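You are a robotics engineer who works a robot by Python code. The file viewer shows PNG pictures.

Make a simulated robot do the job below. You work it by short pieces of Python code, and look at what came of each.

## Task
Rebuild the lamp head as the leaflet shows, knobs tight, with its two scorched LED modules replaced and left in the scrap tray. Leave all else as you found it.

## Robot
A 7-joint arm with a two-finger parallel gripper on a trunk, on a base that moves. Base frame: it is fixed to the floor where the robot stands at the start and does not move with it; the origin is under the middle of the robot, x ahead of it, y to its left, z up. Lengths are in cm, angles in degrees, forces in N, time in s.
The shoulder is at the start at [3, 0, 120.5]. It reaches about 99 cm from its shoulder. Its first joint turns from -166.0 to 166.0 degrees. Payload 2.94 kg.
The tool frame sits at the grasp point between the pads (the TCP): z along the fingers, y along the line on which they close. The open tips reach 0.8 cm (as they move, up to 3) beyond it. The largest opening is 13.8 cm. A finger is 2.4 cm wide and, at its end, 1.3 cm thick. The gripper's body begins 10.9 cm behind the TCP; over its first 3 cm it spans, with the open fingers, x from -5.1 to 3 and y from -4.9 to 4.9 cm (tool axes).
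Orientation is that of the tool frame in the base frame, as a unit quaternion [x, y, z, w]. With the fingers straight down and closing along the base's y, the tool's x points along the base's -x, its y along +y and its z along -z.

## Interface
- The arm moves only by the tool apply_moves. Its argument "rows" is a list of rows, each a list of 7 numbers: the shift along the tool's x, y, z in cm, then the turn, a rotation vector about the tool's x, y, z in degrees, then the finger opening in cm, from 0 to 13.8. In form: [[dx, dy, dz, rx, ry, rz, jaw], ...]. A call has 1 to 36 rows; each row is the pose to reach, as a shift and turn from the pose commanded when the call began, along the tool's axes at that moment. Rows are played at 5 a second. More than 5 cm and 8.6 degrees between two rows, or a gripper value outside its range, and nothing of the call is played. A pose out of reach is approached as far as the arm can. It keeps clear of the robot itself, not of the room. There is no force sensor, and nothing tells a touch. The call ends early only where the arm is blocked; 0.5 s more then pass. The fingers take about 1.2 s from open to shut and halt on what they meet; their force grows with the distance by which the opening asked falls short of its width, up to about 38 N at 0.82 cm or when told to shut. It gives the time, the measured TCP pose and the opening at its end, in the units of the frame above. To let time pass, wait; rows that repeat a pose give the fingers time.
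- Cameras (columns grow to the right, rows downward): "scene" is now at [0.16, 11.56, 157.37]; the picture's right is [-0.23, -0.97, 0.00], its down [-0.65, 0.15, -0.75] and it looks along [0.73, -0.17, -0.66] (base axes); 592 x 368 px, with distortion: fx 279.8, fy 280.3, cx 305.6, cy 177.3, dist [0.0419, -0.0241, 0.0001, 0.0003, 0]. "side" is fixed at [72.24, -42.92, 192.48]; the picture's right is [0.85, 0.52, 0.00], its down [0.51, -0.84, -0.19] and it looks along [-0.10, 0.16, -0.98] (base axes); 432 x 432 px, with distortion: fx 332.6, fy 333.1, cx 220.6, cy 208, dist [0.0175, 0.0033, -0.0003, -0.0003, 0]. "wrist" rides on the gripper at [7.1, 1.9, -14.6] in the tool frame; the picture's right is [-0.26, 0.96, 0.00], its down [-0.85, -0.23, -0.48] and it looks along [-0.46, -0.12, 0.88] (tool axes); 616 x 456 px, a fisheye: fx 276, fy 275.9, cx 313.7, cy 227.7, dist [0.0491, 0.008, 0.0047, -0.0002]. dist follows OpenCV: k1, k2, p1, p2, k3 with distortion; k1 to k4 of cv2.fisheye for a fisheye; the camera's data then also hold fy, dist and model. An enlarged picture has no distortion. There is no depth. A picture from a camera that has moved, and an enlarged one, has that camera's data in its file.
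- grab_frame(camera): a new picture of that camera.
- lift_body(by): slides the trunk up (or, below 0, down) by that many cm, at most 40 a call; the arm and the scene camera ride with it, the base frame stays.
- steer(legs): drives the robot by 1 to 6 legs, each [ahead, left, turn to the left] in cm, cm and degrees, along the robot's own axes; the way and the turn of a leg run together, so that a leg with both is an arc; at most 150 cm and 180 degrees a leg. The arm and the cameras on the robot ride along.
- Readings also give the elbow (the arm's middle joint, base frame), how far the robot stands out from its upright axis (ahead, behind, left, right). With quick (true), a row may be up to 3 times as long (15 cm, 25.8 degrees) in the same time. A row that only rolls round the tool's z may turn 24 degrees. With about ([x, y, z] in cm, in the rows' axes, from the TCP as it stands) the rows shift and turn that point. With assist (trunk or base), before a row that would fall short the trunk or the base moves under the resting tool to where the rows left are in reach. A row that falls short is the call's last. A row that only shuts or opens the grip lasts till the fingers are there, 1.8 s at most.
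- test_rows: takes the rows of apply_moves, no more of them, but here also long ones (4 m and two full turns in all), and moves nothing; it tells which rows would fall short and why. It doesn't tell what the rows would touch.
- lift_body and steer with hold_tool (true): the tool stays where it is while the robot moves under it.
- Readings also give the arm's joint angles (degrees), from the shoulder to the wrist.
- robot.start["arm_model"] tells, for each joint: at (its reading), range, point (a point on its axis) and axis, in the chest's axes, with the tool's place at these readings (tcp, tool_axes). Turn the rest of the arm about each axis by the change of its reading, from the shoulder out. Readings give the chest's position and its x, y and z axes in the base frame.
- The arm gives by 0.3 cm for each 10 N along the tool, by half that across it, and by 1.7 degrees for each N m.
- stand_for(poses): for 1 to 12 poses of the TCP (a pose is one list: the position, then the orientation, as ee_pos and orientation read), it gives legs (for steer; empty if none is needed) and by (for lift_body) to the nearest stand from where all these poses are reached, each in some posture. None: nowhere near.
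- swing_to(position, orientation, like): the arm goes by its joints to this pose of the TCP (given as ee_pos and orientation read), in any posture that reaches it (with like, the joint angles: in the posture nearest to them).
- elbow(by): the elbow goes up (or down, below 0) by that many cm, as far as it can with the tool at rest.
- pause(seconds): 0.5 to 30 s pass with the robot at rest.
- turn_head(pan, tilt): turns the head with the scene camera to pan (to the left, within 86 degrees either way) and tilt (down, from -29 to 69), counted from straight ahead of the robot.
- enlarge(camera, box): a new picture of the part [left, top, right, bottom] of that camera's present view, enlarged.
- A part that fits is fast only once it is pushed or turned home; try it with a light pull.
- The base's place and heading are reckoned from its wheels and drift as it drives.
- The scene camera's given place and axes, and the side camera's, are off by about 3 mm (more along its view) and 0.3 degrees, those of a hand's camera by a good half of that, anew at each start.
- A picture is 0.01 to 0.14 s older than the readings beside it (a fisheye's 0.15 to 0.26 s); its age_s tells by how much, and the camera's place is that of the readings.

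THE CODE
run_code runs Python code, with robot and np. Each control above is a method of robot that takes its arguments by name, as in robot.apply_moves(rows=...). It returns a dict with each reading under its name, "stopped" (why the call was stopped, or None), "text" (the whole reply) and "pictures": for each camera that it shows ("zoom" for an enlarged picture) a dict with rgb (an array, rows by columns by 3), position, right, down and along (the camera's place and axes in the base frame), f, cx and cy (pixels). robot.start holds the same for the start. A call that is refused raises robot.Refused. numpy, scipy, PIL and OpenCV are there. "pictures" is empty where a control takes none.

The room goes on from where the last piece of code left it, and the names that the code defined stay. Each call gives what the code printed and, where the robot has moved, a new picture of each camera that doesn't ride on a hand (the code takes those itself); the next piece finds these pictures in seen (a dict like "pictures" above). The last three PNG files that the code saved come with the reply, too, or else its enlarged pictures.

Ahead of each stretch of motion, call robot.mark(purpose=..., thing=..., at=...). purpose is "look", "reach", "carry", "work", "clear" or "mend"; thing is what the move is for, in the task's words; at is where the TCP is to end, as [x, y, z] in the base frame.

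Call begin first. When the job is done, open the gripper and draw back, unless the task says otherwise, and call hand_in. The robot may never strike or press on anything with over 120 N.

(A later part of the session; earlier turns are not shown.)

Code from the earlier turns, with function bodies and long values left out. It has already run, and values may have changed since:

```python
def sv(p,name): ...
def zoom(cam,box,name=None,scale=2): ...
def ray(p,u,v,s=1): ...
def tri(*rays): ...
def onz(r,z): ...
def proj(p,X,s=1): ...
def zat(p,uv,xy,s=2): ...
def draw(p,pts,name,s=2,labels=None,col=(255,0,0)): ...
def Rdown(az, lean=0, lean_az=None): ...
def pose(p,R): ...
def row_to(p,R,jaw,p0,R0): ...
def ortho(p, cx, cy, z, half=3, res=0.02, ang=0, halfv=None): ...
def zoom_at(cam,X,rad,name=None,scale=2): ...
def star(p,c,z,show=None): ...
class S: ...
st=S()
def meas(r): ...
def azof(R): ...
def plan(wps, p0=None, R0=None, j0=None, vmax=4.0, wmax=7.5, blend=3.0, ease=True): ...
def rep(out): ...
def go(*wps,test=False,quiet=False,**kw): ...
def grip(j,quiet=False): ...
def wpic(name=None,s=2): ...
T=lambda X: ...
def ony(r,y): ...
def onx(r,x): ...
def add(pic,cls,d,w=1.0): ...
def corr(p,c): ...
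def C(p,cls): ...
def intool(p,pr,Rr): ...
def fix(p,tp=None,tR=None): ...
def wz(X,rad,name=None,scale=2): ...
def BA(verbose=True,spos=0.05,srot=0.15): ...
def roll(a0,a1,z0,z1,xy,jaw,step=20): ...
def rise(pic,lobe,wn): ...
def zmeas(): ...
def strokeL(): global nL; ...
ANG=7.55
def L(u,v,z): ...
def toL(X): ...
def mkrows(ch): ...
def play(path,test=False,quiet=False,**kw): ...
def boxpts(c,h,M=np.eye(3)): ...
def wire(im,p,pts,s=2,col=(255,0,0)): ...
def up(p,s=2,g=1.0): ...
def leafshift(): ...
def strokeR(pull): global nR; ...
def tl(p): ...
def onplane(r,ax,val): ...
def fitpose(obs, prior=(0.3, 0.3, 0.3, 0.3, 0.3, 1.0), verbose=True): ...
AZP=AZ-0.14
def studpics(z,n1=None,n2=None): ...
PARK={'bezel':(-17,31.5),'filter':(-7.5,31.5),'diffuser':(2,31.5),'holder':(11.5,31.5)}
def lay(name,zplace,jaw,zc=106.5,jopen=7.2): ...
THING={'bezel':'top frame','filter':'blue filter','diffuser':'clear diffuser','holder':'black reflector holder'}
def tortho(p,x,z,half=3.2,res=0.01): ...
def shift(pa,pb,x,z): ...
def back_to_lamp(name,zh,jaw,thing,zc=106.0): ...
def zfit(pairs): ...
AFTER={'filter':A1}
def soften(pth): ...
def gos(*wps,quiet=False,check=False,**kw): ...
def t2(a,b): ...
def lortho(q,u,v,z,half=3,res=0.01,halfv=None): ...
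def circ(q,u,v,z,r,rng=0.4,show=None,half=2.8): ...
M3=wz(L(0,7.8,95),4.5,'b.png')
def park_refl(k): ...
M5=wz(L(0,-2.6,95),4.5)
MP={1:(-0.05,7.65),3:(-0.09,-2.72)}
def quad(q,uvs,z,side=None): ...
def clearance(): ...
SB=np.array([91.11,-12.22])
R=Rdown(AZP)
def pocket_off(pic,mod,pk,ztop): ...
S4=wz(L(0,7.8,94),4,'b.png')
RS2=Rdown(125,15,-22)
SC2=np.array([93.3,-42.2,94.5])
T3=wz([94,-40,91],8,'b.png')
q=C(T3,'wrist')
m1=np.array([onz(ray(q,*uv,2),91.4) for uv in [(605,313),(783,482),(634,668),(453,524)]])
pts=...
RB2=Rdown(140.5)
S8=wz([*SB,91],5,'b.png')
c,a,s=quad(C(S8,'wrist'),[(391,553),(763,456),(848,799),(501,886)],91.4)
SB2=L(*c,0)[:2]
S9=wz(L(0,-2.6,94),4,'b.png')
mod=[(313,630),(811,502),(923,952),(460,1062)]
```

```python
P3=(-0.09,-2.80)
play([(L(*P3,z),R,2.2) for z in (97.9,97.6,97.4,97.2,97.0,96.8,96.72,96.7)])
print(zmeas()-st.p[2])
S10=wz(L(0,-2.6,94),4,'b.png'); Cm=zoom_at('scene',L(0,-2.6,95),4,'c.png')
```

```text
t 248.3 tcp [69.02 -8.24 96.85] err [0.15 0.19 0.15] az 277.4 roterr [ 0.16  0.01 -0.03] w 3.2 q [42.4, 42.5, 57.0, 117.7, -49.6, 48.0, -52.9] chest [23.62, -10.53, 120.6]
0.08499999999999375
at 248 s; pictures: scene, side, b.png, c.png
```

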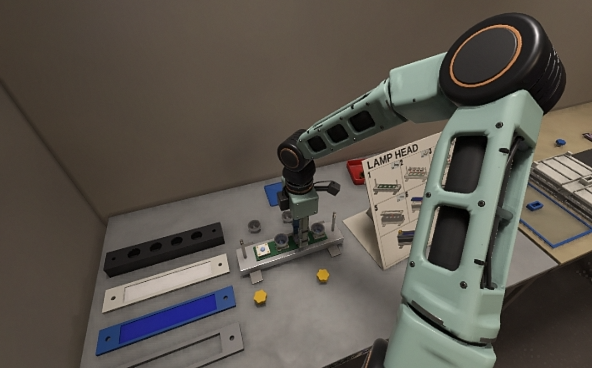

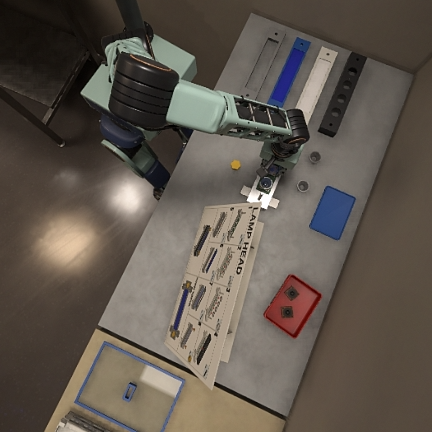

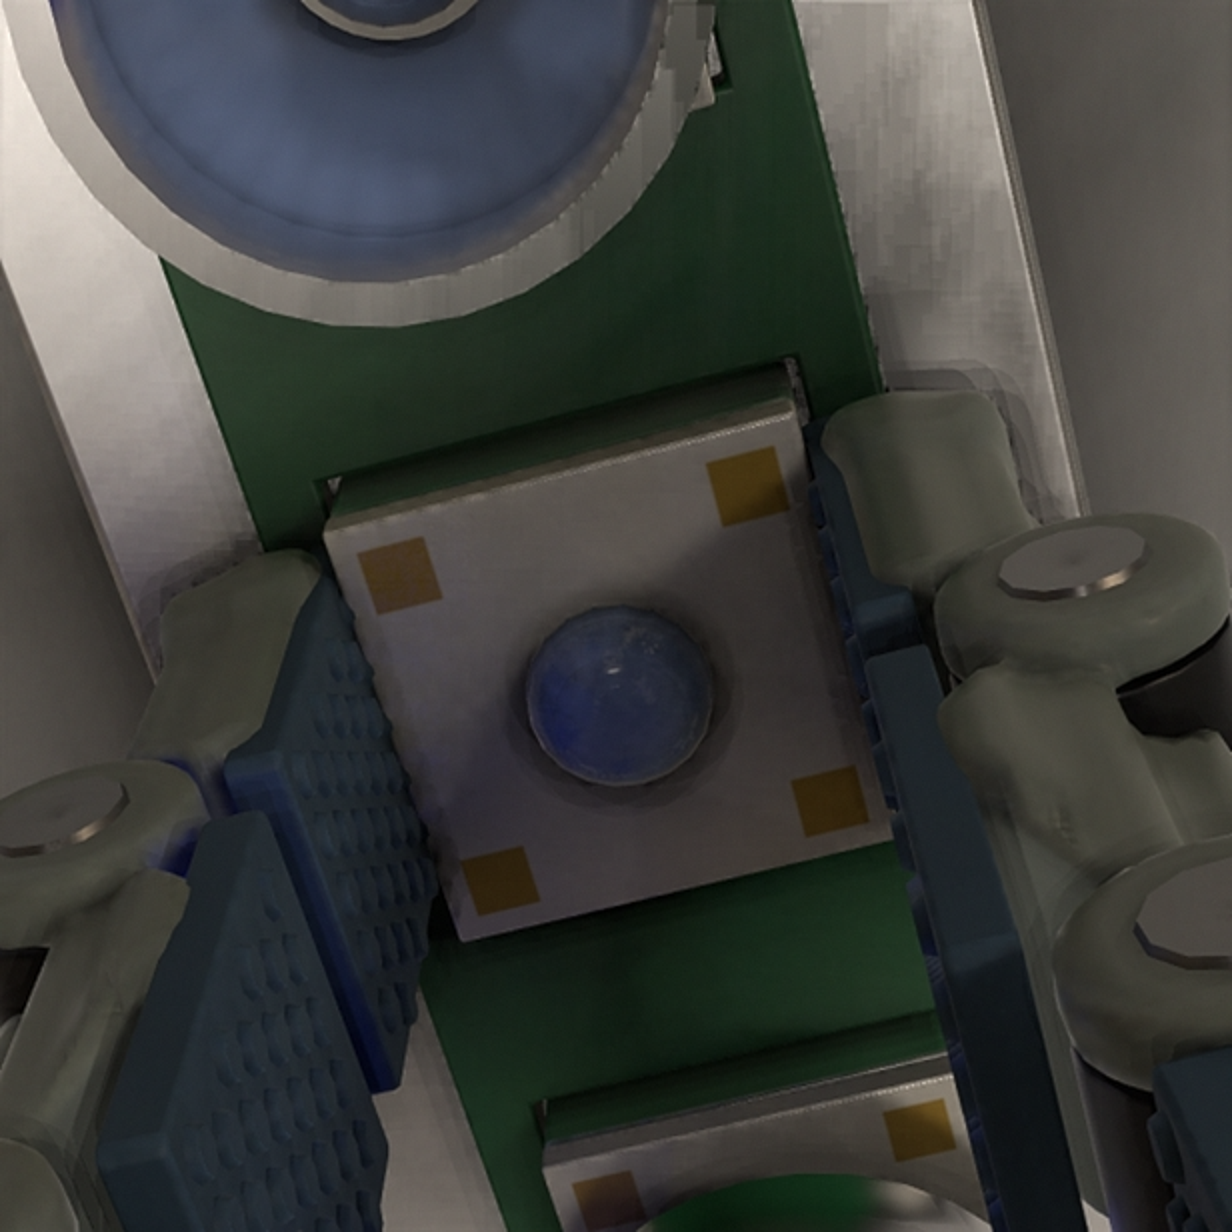

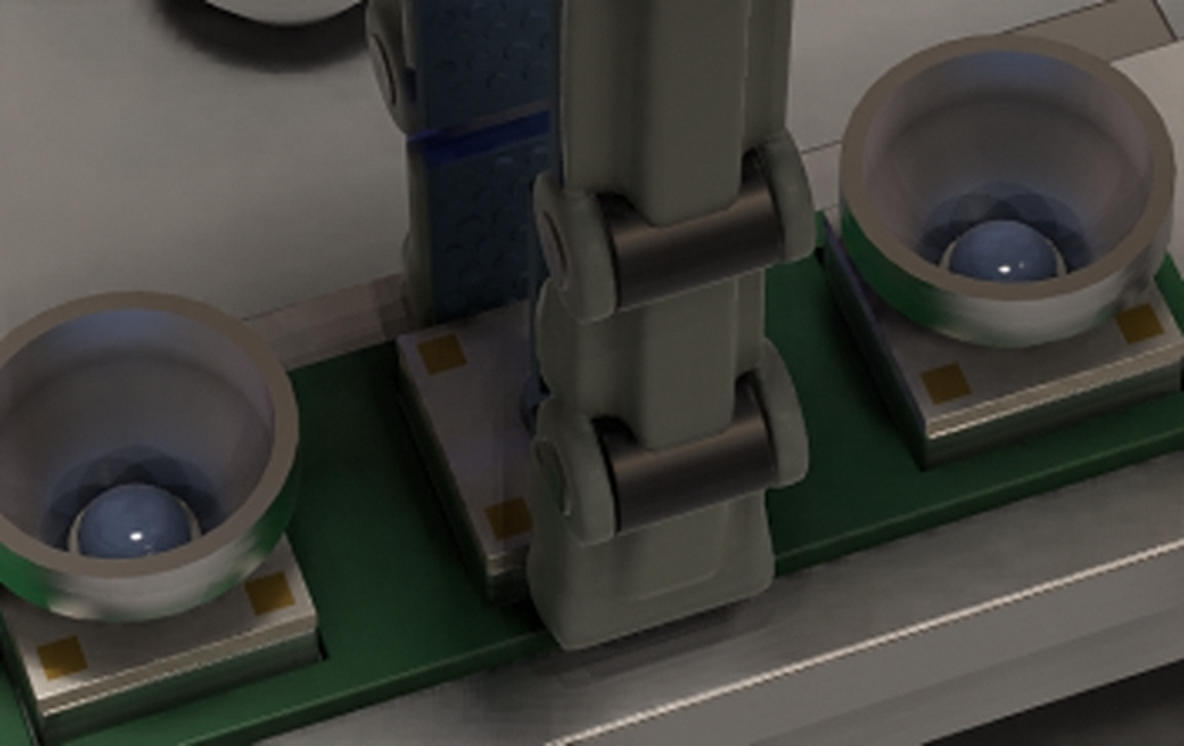

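```python
robot.mark(purpose='work',thing='second spare LED module',at=list(L(*P3,96.5)))
play([(L(*P3,z),R,2.2) for z in (96.45,96.78)],quiet=True)
robot.mark(purpose='clear',thing='second spare LED module',at=list(L(*P3,101)))
grip(4.3)
S11=wz(L(0,-2.6,94),4)
u,v=10.99,-2.74
robot.mark(purpose='reach',thing='reflector',at=list(L(u,v,93.78)))
gos((L(*P3,101),R,4.5,1.8),(L(u,v,101),R,5.2,3),(L(u,v,95.5),R,5.2,1.8),(L(u,v,93.78),R,5.0,0.7),blend=2)
Q0=wz(L(u,v,91),4.5,'a.png'); print(circ(C(Q0,'wrist'),u,v,91.85,1.9))
Cm=zoom_at('scene',L(0,2.6,95),8,'c.png'); Sm=zoom_at('side',L(0,2.6,95),8,'b.png')
```

```text
t 249.5 tcp [69.   -8.24 96.81] err [0.13 0.19 0.03] az 277.4 roterr [ 0.09 -0.08 -0.03] w 4.29 q [42.2, 42.5, 56.8, 117.7, -49.6, 47.8, -52.8] chest [23.65, -10.52, 120.59]
t 252.5 tcp [80.02 -6.75 93.89] err [0.17 0.16 0.11] az 277.4 roterr [ 0.08  0.09 -0.03] w 5.0 q [30.1, 56.1, 51.1, 93.8, -51.0, 56.1, -58.1] chest [23.66, -10.52, 120.55]
[10.91 -2.87  1.87]
at 252 s; pictures: scene, side, a.png, c.png, b.png
```

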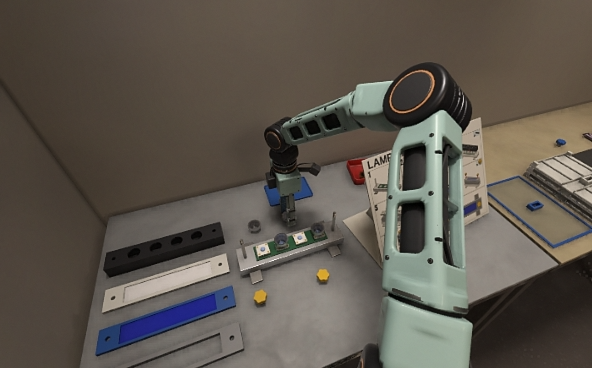

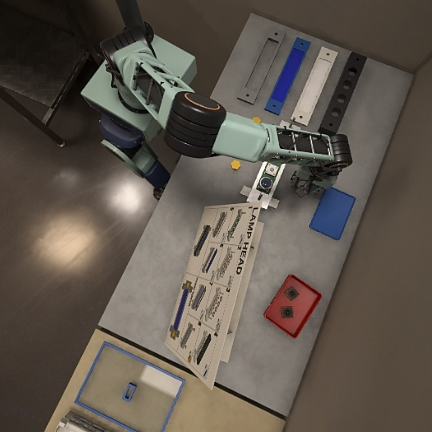

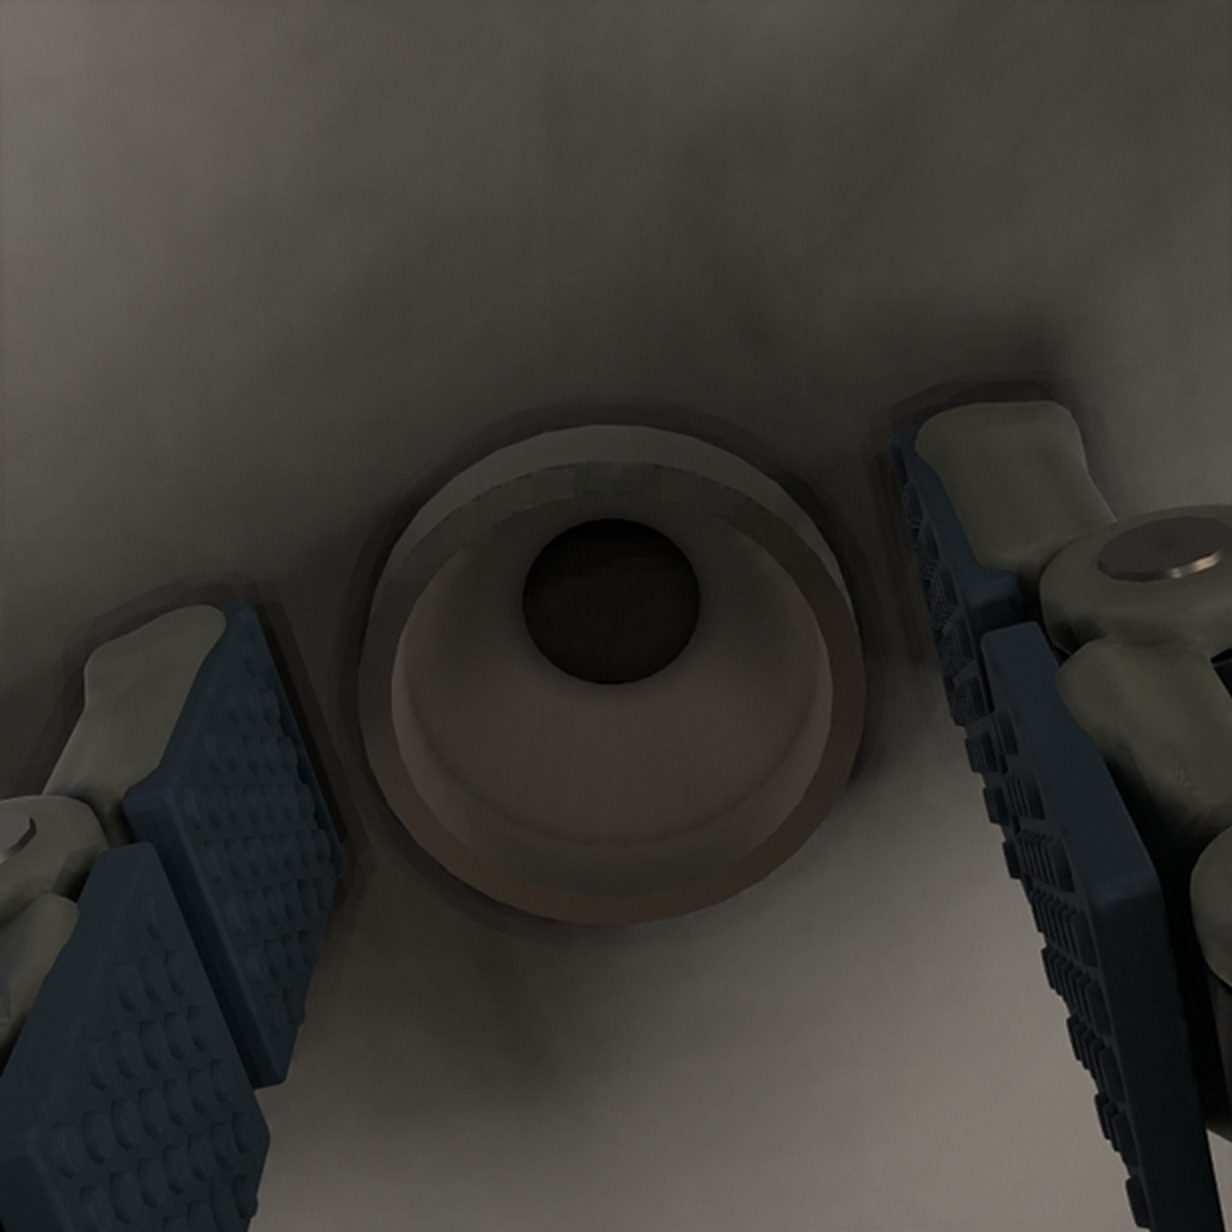

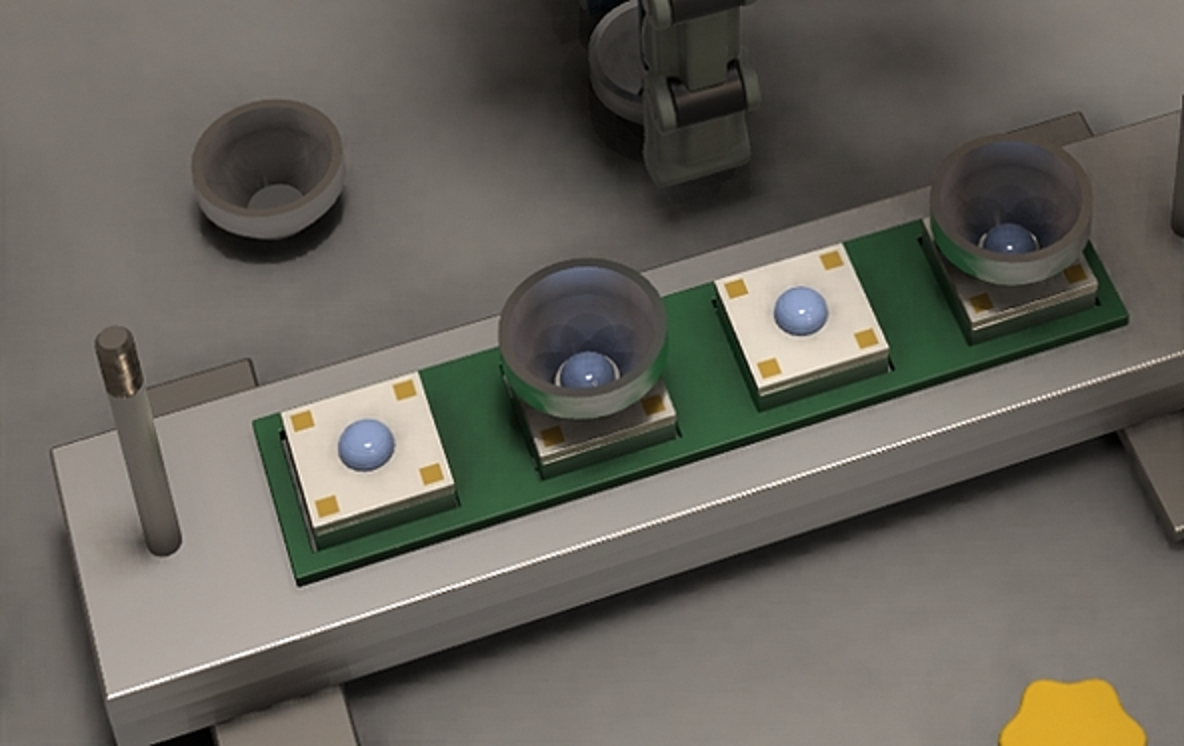

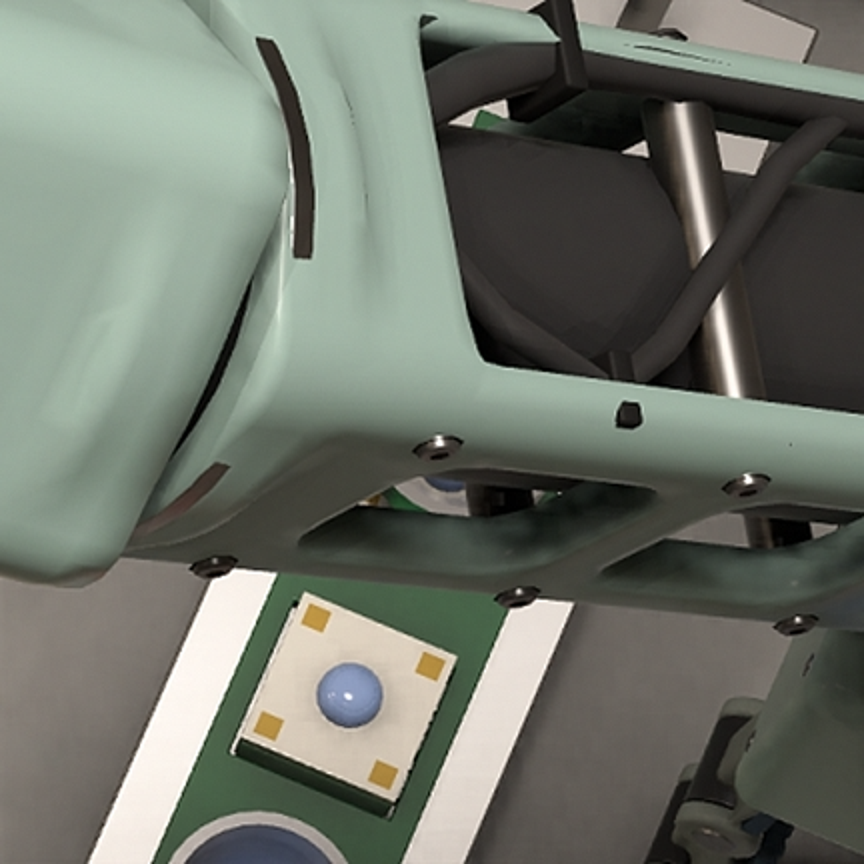

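```python
grip(3.35)
def held_rim(pic,z0):
    q=C(pic,'wrist'); t=toL(pic['tool'][0]); cam=toL(q['position'])
    c=circ(q,t[0],t[1],z0,1.88,0.3); k=1.895/c[2]; z=cam[2]-(cam[2]-z0)*k; uv=cam[:2]+(c[:2]-cam[:2])*k
    return np.array([*uv,z])-t
Q1=wz(L(u,v,91),4.5); print('rim in hand',held_rim(Q1,91.75),'at first pick',held_rim(M5,96.4))
robot.mark(purpose='carry',thing='reflector',at=list(L(-0.09,-2.74,98.3)))
gos((L(u,v,101.5),R,3.35,1.8),(L(-0.09,-2.74,101.8),R,3.35,3),(L(-0.09,-2.74,99.9),R,3.35,0.9),(L(-0.09,-2.74,99.5),R,3.35,0.25),blend=1.3)
Q2=wz(L(0,-2.6,95),4,'a.png'); print('rim in hand',held_rim(Q2,97.5))
```

```text
t 253.3 tcp [80.02 -6.75 93.88] err [0.17 0.16 0.1 ] az 277.4 roterr [ 0.08  0.09 -0.03] w 3.79 q [30.1, 56.2, 51.1, 93.8, -51.1, 56.1, -58.1] chest [23.66, -10.52, 120.55]
rim in hand [ 0.02 -0.01 -2.11] at first pick [ 0.01  0.01 -1.88]
t 256.2 tcp [69.   -8.13 99.53] err [0.13 0.24 0.03] az 277.4 roterr [ 0.08  0.09 -0.03] w 3.79 q [44.6, 39.9, 60.3, 117.1, -45.9, 50.7, -55.3] chest [23.66, -10.52, 120.58]
rim in hand [-0.04 -0.23 -2.17]
at 256 s; pictures: scene, side, a.png
```

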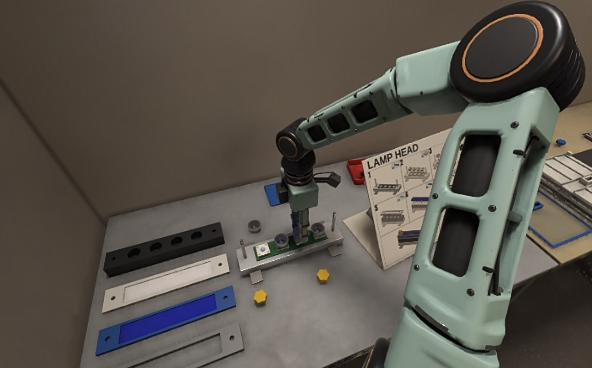

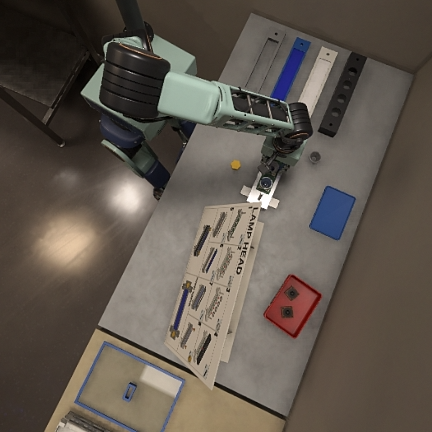

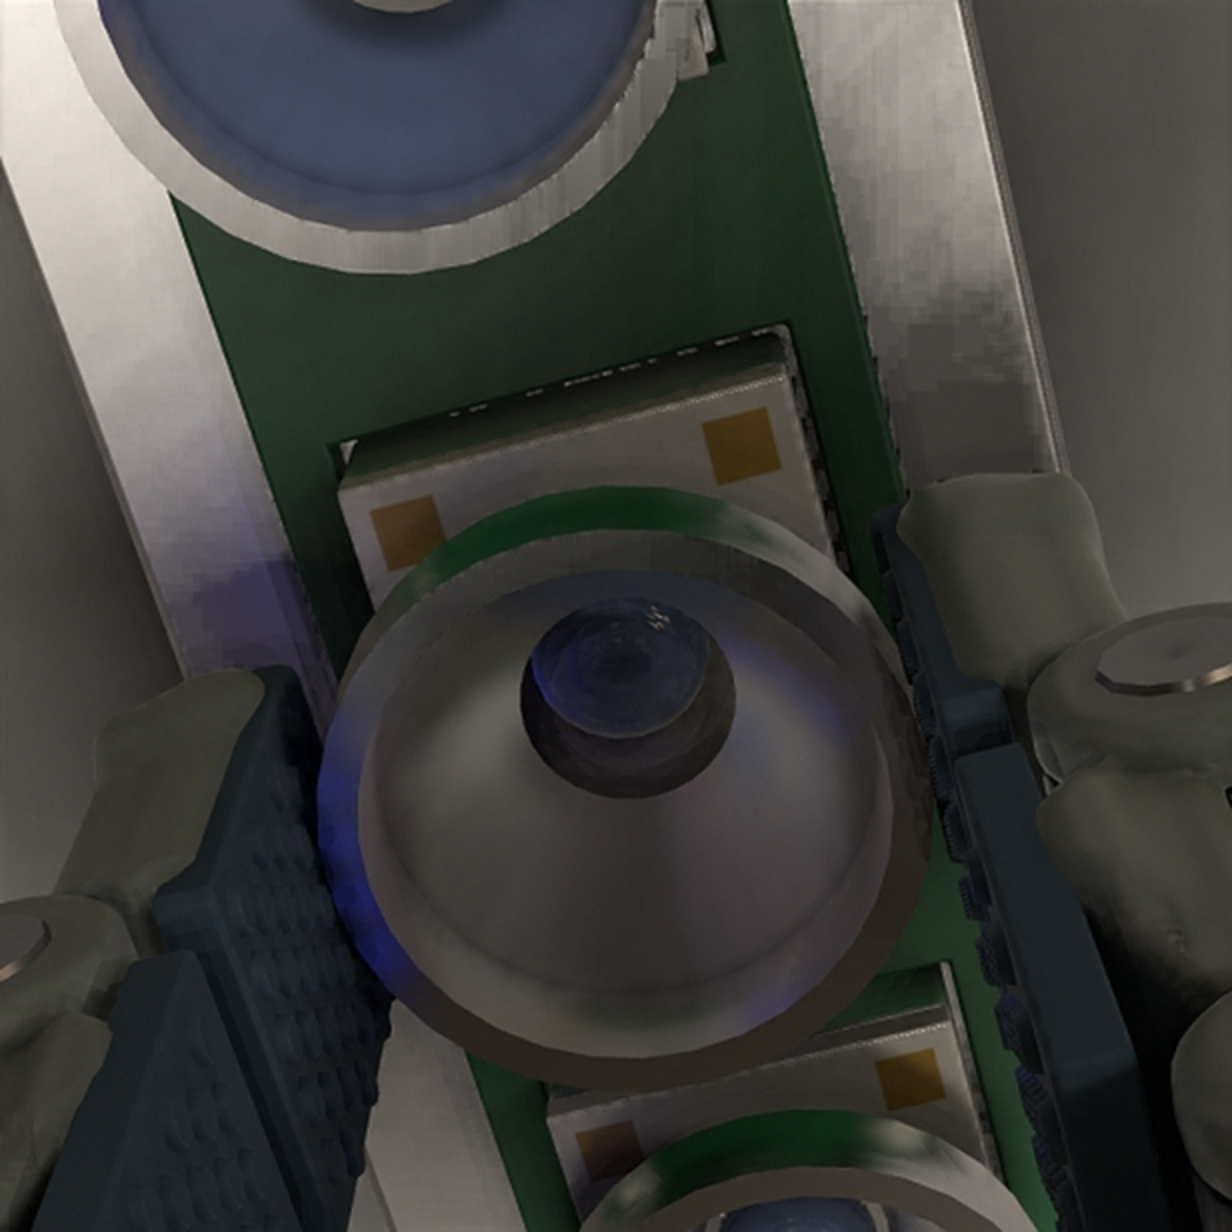

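```python
q=C(Q2,'wrist')
def modc(q,a,b):
    P=np.array([toL(onz(ray(q,*uv,2),94.4))[:2] for uv in (a,b)]); w=np.linalg.norm(P[0]-P[1]); return P.mean(0)+[0,w/2],w
print('module',modc(q,(338,490),(790,376)))
print('hole',circ(q,-0.09,-2.74,95.4,0.72,0.2,half=1.6),'inner rim',circ(q,-0.09,-2.74,97.39,1.63,0.15,show='a.png'))
q=C(M3,'wrist'); print('ref module',modc(q,(362,492),(760,392)),'hole',circ(q,-0.04,7.6,95.7,0.72,0.2,half=1.6),circ(q,-0.04,7.6,97.7,1.63,0.15))
```

```text
module (array([-0.09, -2.77]), np.float64(3.186352536569067))
hole [-0.1  -2.75  0.74] inner rim [-0.08 -2.74  1.65]
ref module (array([-0.09,  7.7 ]), np.float64(3.1573955698561487)) hole [-0.06  7.66  0.73] [-0.05  7.65  1.64]
at 256 s; pictures: a.png
```

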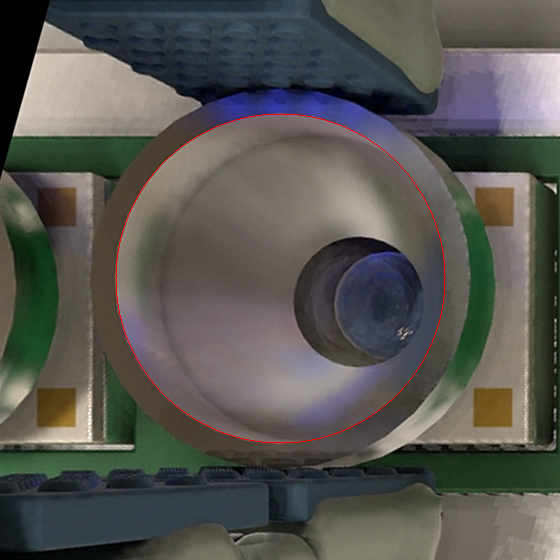

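```python
play([(L(-0.08,-2.75,z),R,3.35) for z in (99.15,98.8,98.55,98.42,98.4)])
robot.mark(purpose='clear',thing='reflector',at=list(L(-0.08,-2.75,101)))
grip(5.0)
Q3=wz(L(0,-2.6,95),4.5,'a.png'); q=C(Q3,'wrist'); print('placed',circ(q,-0.09,-2.74,96.4,1.64,0.2),circ(C(wz(L(0,-7.8,95),4.5),'wrist'),-0.1,-7.93,96.4,1.64,0.2))
u,v=11.0,7.64
robot.mark(purpose='reach',thing='reflector',at=list(L(u,v,93.72)))
gos((L(-0.08,-2.75,101.8),R,5.0,1.8),(L(u,v,101.5),R,5.2,3.2),(L(u,v,95.5),R,5.2,1.8),(L(u,v,93.72),R,5.0,0.7),blend=2)
Q4=wz(L(u,v,91),4.5); c=circ(C(Q4,'wrist'),u,v,91.7,1.64,0.3); print(c)
assert abs(c[0]-u)<0.3 and abs(c[1]-v)<0.3
grip(3.35)
Q5=wz(L(u,v,91),4.5); h=held_rim(Q5,91.75); print('rim in hand',h,circ(C(Q5,'wrist'),u,v,91.7,1.64,0.2))
robot.mark(purpose='carry',thing='reflector',at=list(L(-0.07,7.63,98.4)))
gos((L(u,v,101.5),R,3.35,1.8),(L(-0.07,7.63,101.8),R,3.35,3),(L(-0.07,7.63,99.9),R,3.35,0.9),(L(-0.07,7.63,99.5),R,3.35,0.25),blend=1.3)
Q6=wz(L(0,7.8,95),4,'b.png')
```

```text
t 257.4 tcp [69.06 -8.27 98.5 ] err [0.18 0.11 0.1 ] az 277.4 roterr [ 0.08  0.09 -0.03] w 3.79 q [43.5, 40.9, 58.7, 117.3, -47.3, 49.5, -54.4] chest [23.65, -10.52, 120.58]
t 257.9 tcp [69.05 -8.27 98.51] err [0.17 0.11 0.11] az 277.4 roterr [ 0.08  0.09 -0.03] w 5.01 q [43.5, 40.9, 58.7, 117.3, -47.3, 49.5, -54.4] chest [23.65, -10.52, 120.58]
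placed [-0.09 -2.8   1.64] [-0.09 -7.95  1.65]
t 261.2 tcp [78.51  3.73 93.69] err [ 0.01  0.35 -0.03] az 277.4 roterr [-0.09  0.08 -0.03] w 5.12 q [18.4, 56.3, 50.5, 93.1, -50.7, 56.1, -47.4] chest [23.66, -10.51, 120.57]
[11.12  7.69  1.64]
t 261.8 tcp [78.51  3.72 93.7 ] err [ 0.01  0.34 -0.02] az 277.5 roterr [-0.16 -0.01  0.05] w 3.77 q [18.3, 56.3, 50.5, 93.1, -50.7, 56.1, -47.4] chest [23.65, -10.52, 120.58]
rim in hand [ 0.    0.01 -2.06] [11.    7.64  1.64]
t 264.7 tcp [67.73  2.15 99.42] err [ 0.21  0.24 -0.08] az 277.5 roterr [-0.16 -0.01  0.05] w 3.77 q [30.0, 40.3, 59.8, 116.1, -46.0, 51.2, -41.6] chest [23.67, -10.67, 120.48]
at 265 s; pictures: scene, side, a.png, b.png
```

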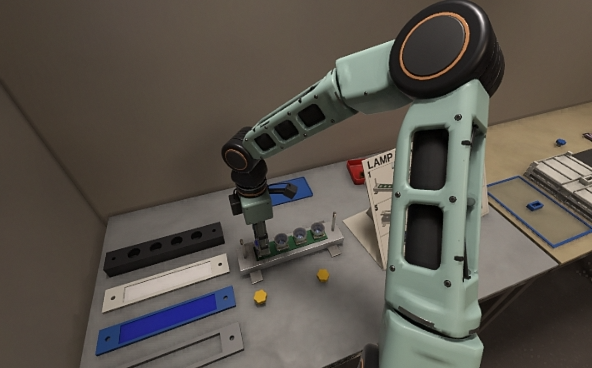

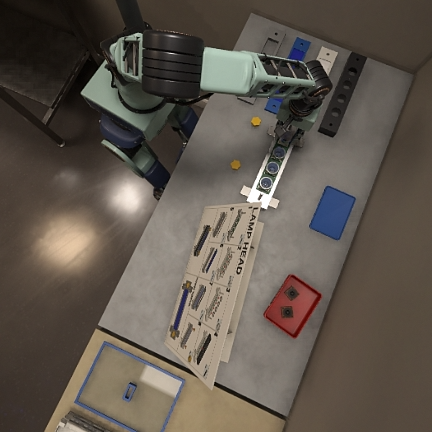

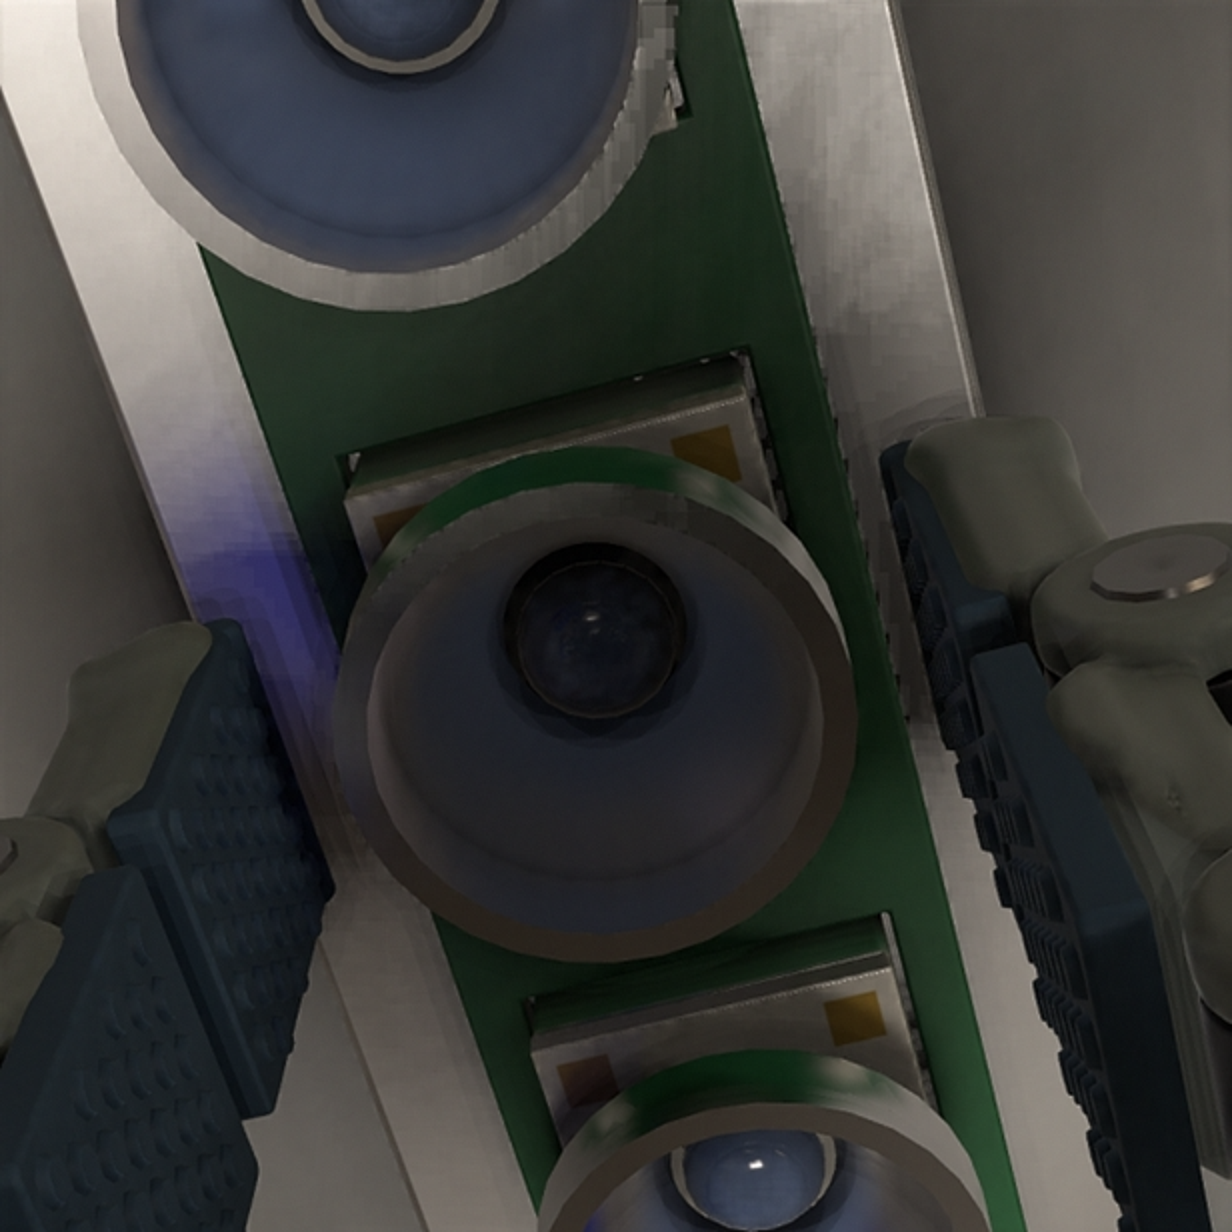

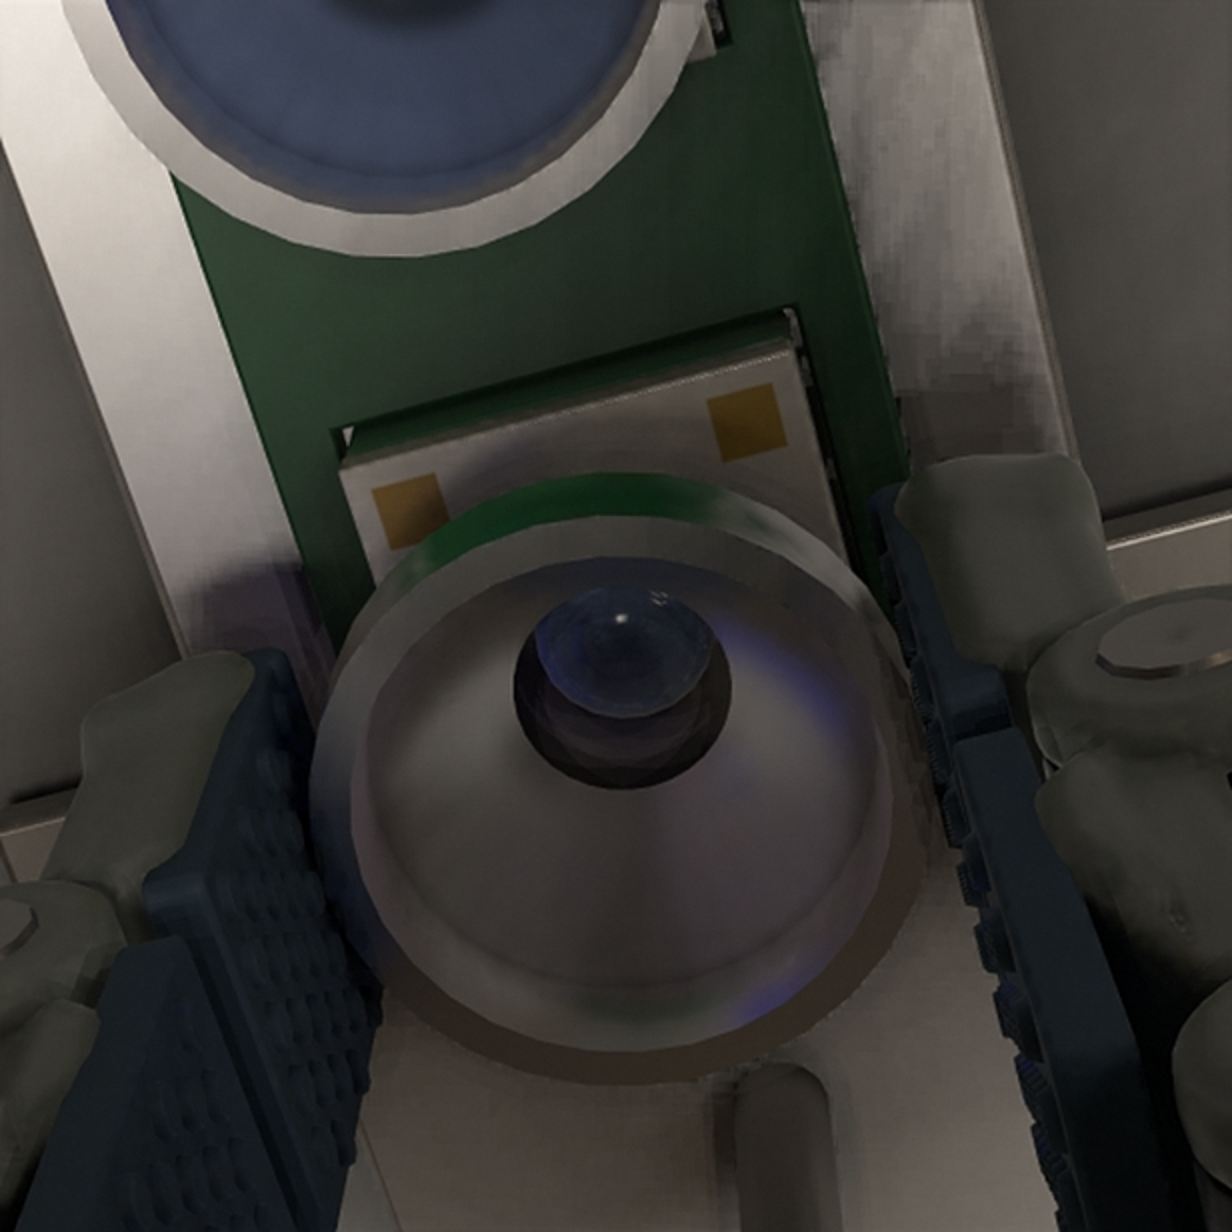

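```python
print(toL(st.p), st.jaw)
print(modc(C(Q6,'wrist'),(340,470),(793,352)))
print(circ(C(Q6,'wrist'),-0.07,7.63,95.44,0.72,0.2,half=1.6))
```

```text
[-0.07  7.63 99.5 ] 3.35
(array([-0.13,  7.6 ]), np.float64(3.1603623689276854))
[-0.08  7.64  0.73]
at 265 s; pictures: none, as the robot has not moved
```

```python
R=Rdown(AZP); u,v=-0.11,7.59
robot.mark(purpose='carry',thing='reflector',at=list(L(u,v,98.37)))
play([(L(u,v,z),R,3.35) for z in (99.15,98.8,98.55,98.4,98.37)])
print(zmeas()-st.p[2])
Q7=wz(L(u,v,96),3.5,'a.png')
zoom('scene',[226,196,354,288],'b.png')
print(held_rim(Q7,96.4))
```

```text
t 265.9 tcp [67.56  2.02 98.3 ] err [ 0.07  0.15 -0.07] az 277.5 roterr [0.   0.   0.05] w 3.77 q [29.1, 41.2, 58.3, 116.5, -47.3, 49.9, -40.8] chest [23.66, -10.67, 120.49]
-0.060000000000002274
[ 0.    0.02 -2.06]
at 266 s; pictures: scene, side, a.png, b.png
```

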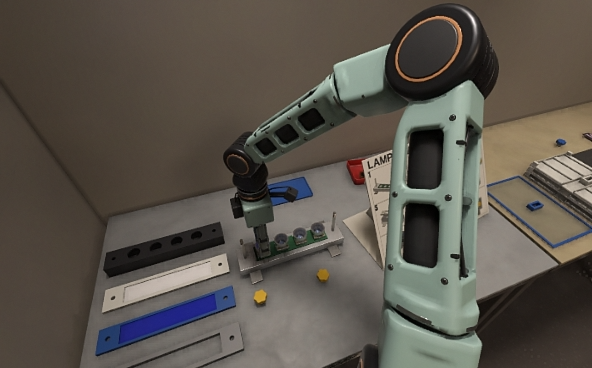

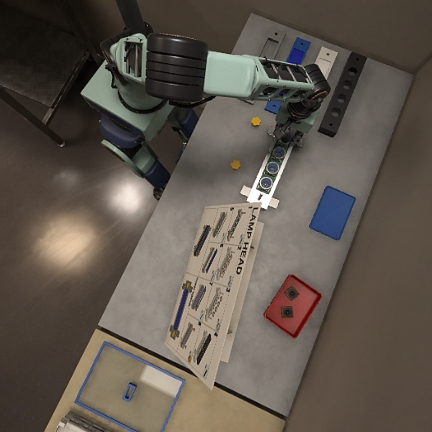

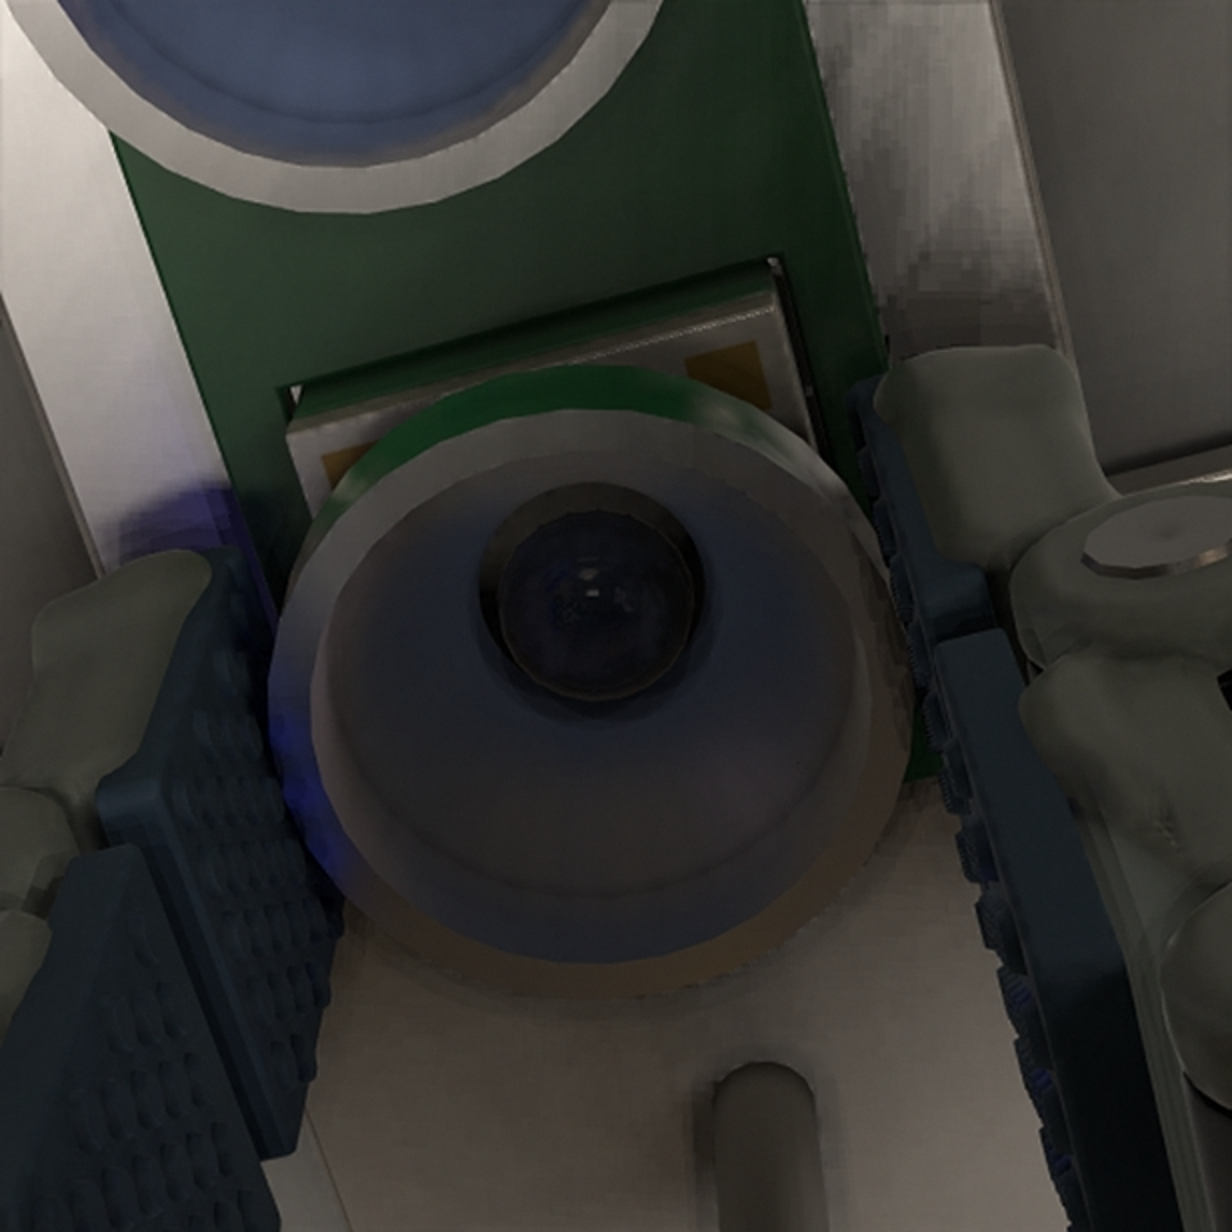

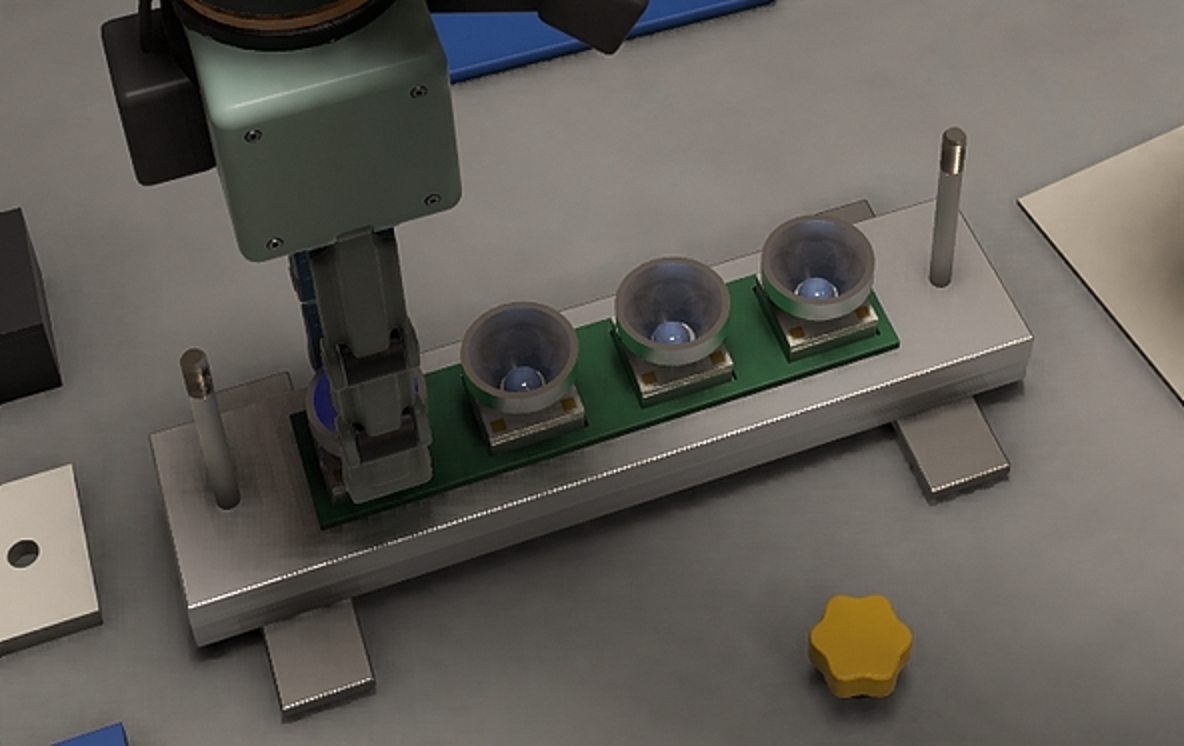

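```python
robot.mark(purpose='clear',thing='reflector',at=list(L(u,v,105.5)))
grip(5.0,quiet=True)
gos((L(u,v,100.5),R,5.0,1.2),(L(u,v,104.0),R,5.0,2.5))
Q8=wz(L(0,2.5,96),9,'a.png')
zoom('scene',[226,196,354,288],'b.png')
print(PARK,THING)
print({k:type(v) for k,v in AFTER.items()})
```

```text
t 267.8 tcp [ 67.49   2.06 103.87] err [ 0.    0.19 -0.13] az 277.5 roterr [-0.08 -0.09  0.05] w 5.0 q [33.8, 35.8, 64.8, 114.7, -40.1, 55.5, -45.8] chest [23.66, -10.67, 120.48]
{'bezel': (-17, 31.5), 'filter': (-7.5, 31.5), 'diffuser': (2, 31.5), 'holder': (11.5, 31.5)} {'bezel': 'top frame', 'filter': 'blue filter', 'diffuser': 'white diffuser', 'holder': 'black reflector holder'}
{'filter': <class 'tuple'>, 'diffuser': <class 'tuple'>, 'holder': <class 'tuple'>}
at 268 s; pictures: scene, side, a.png, b.png
```

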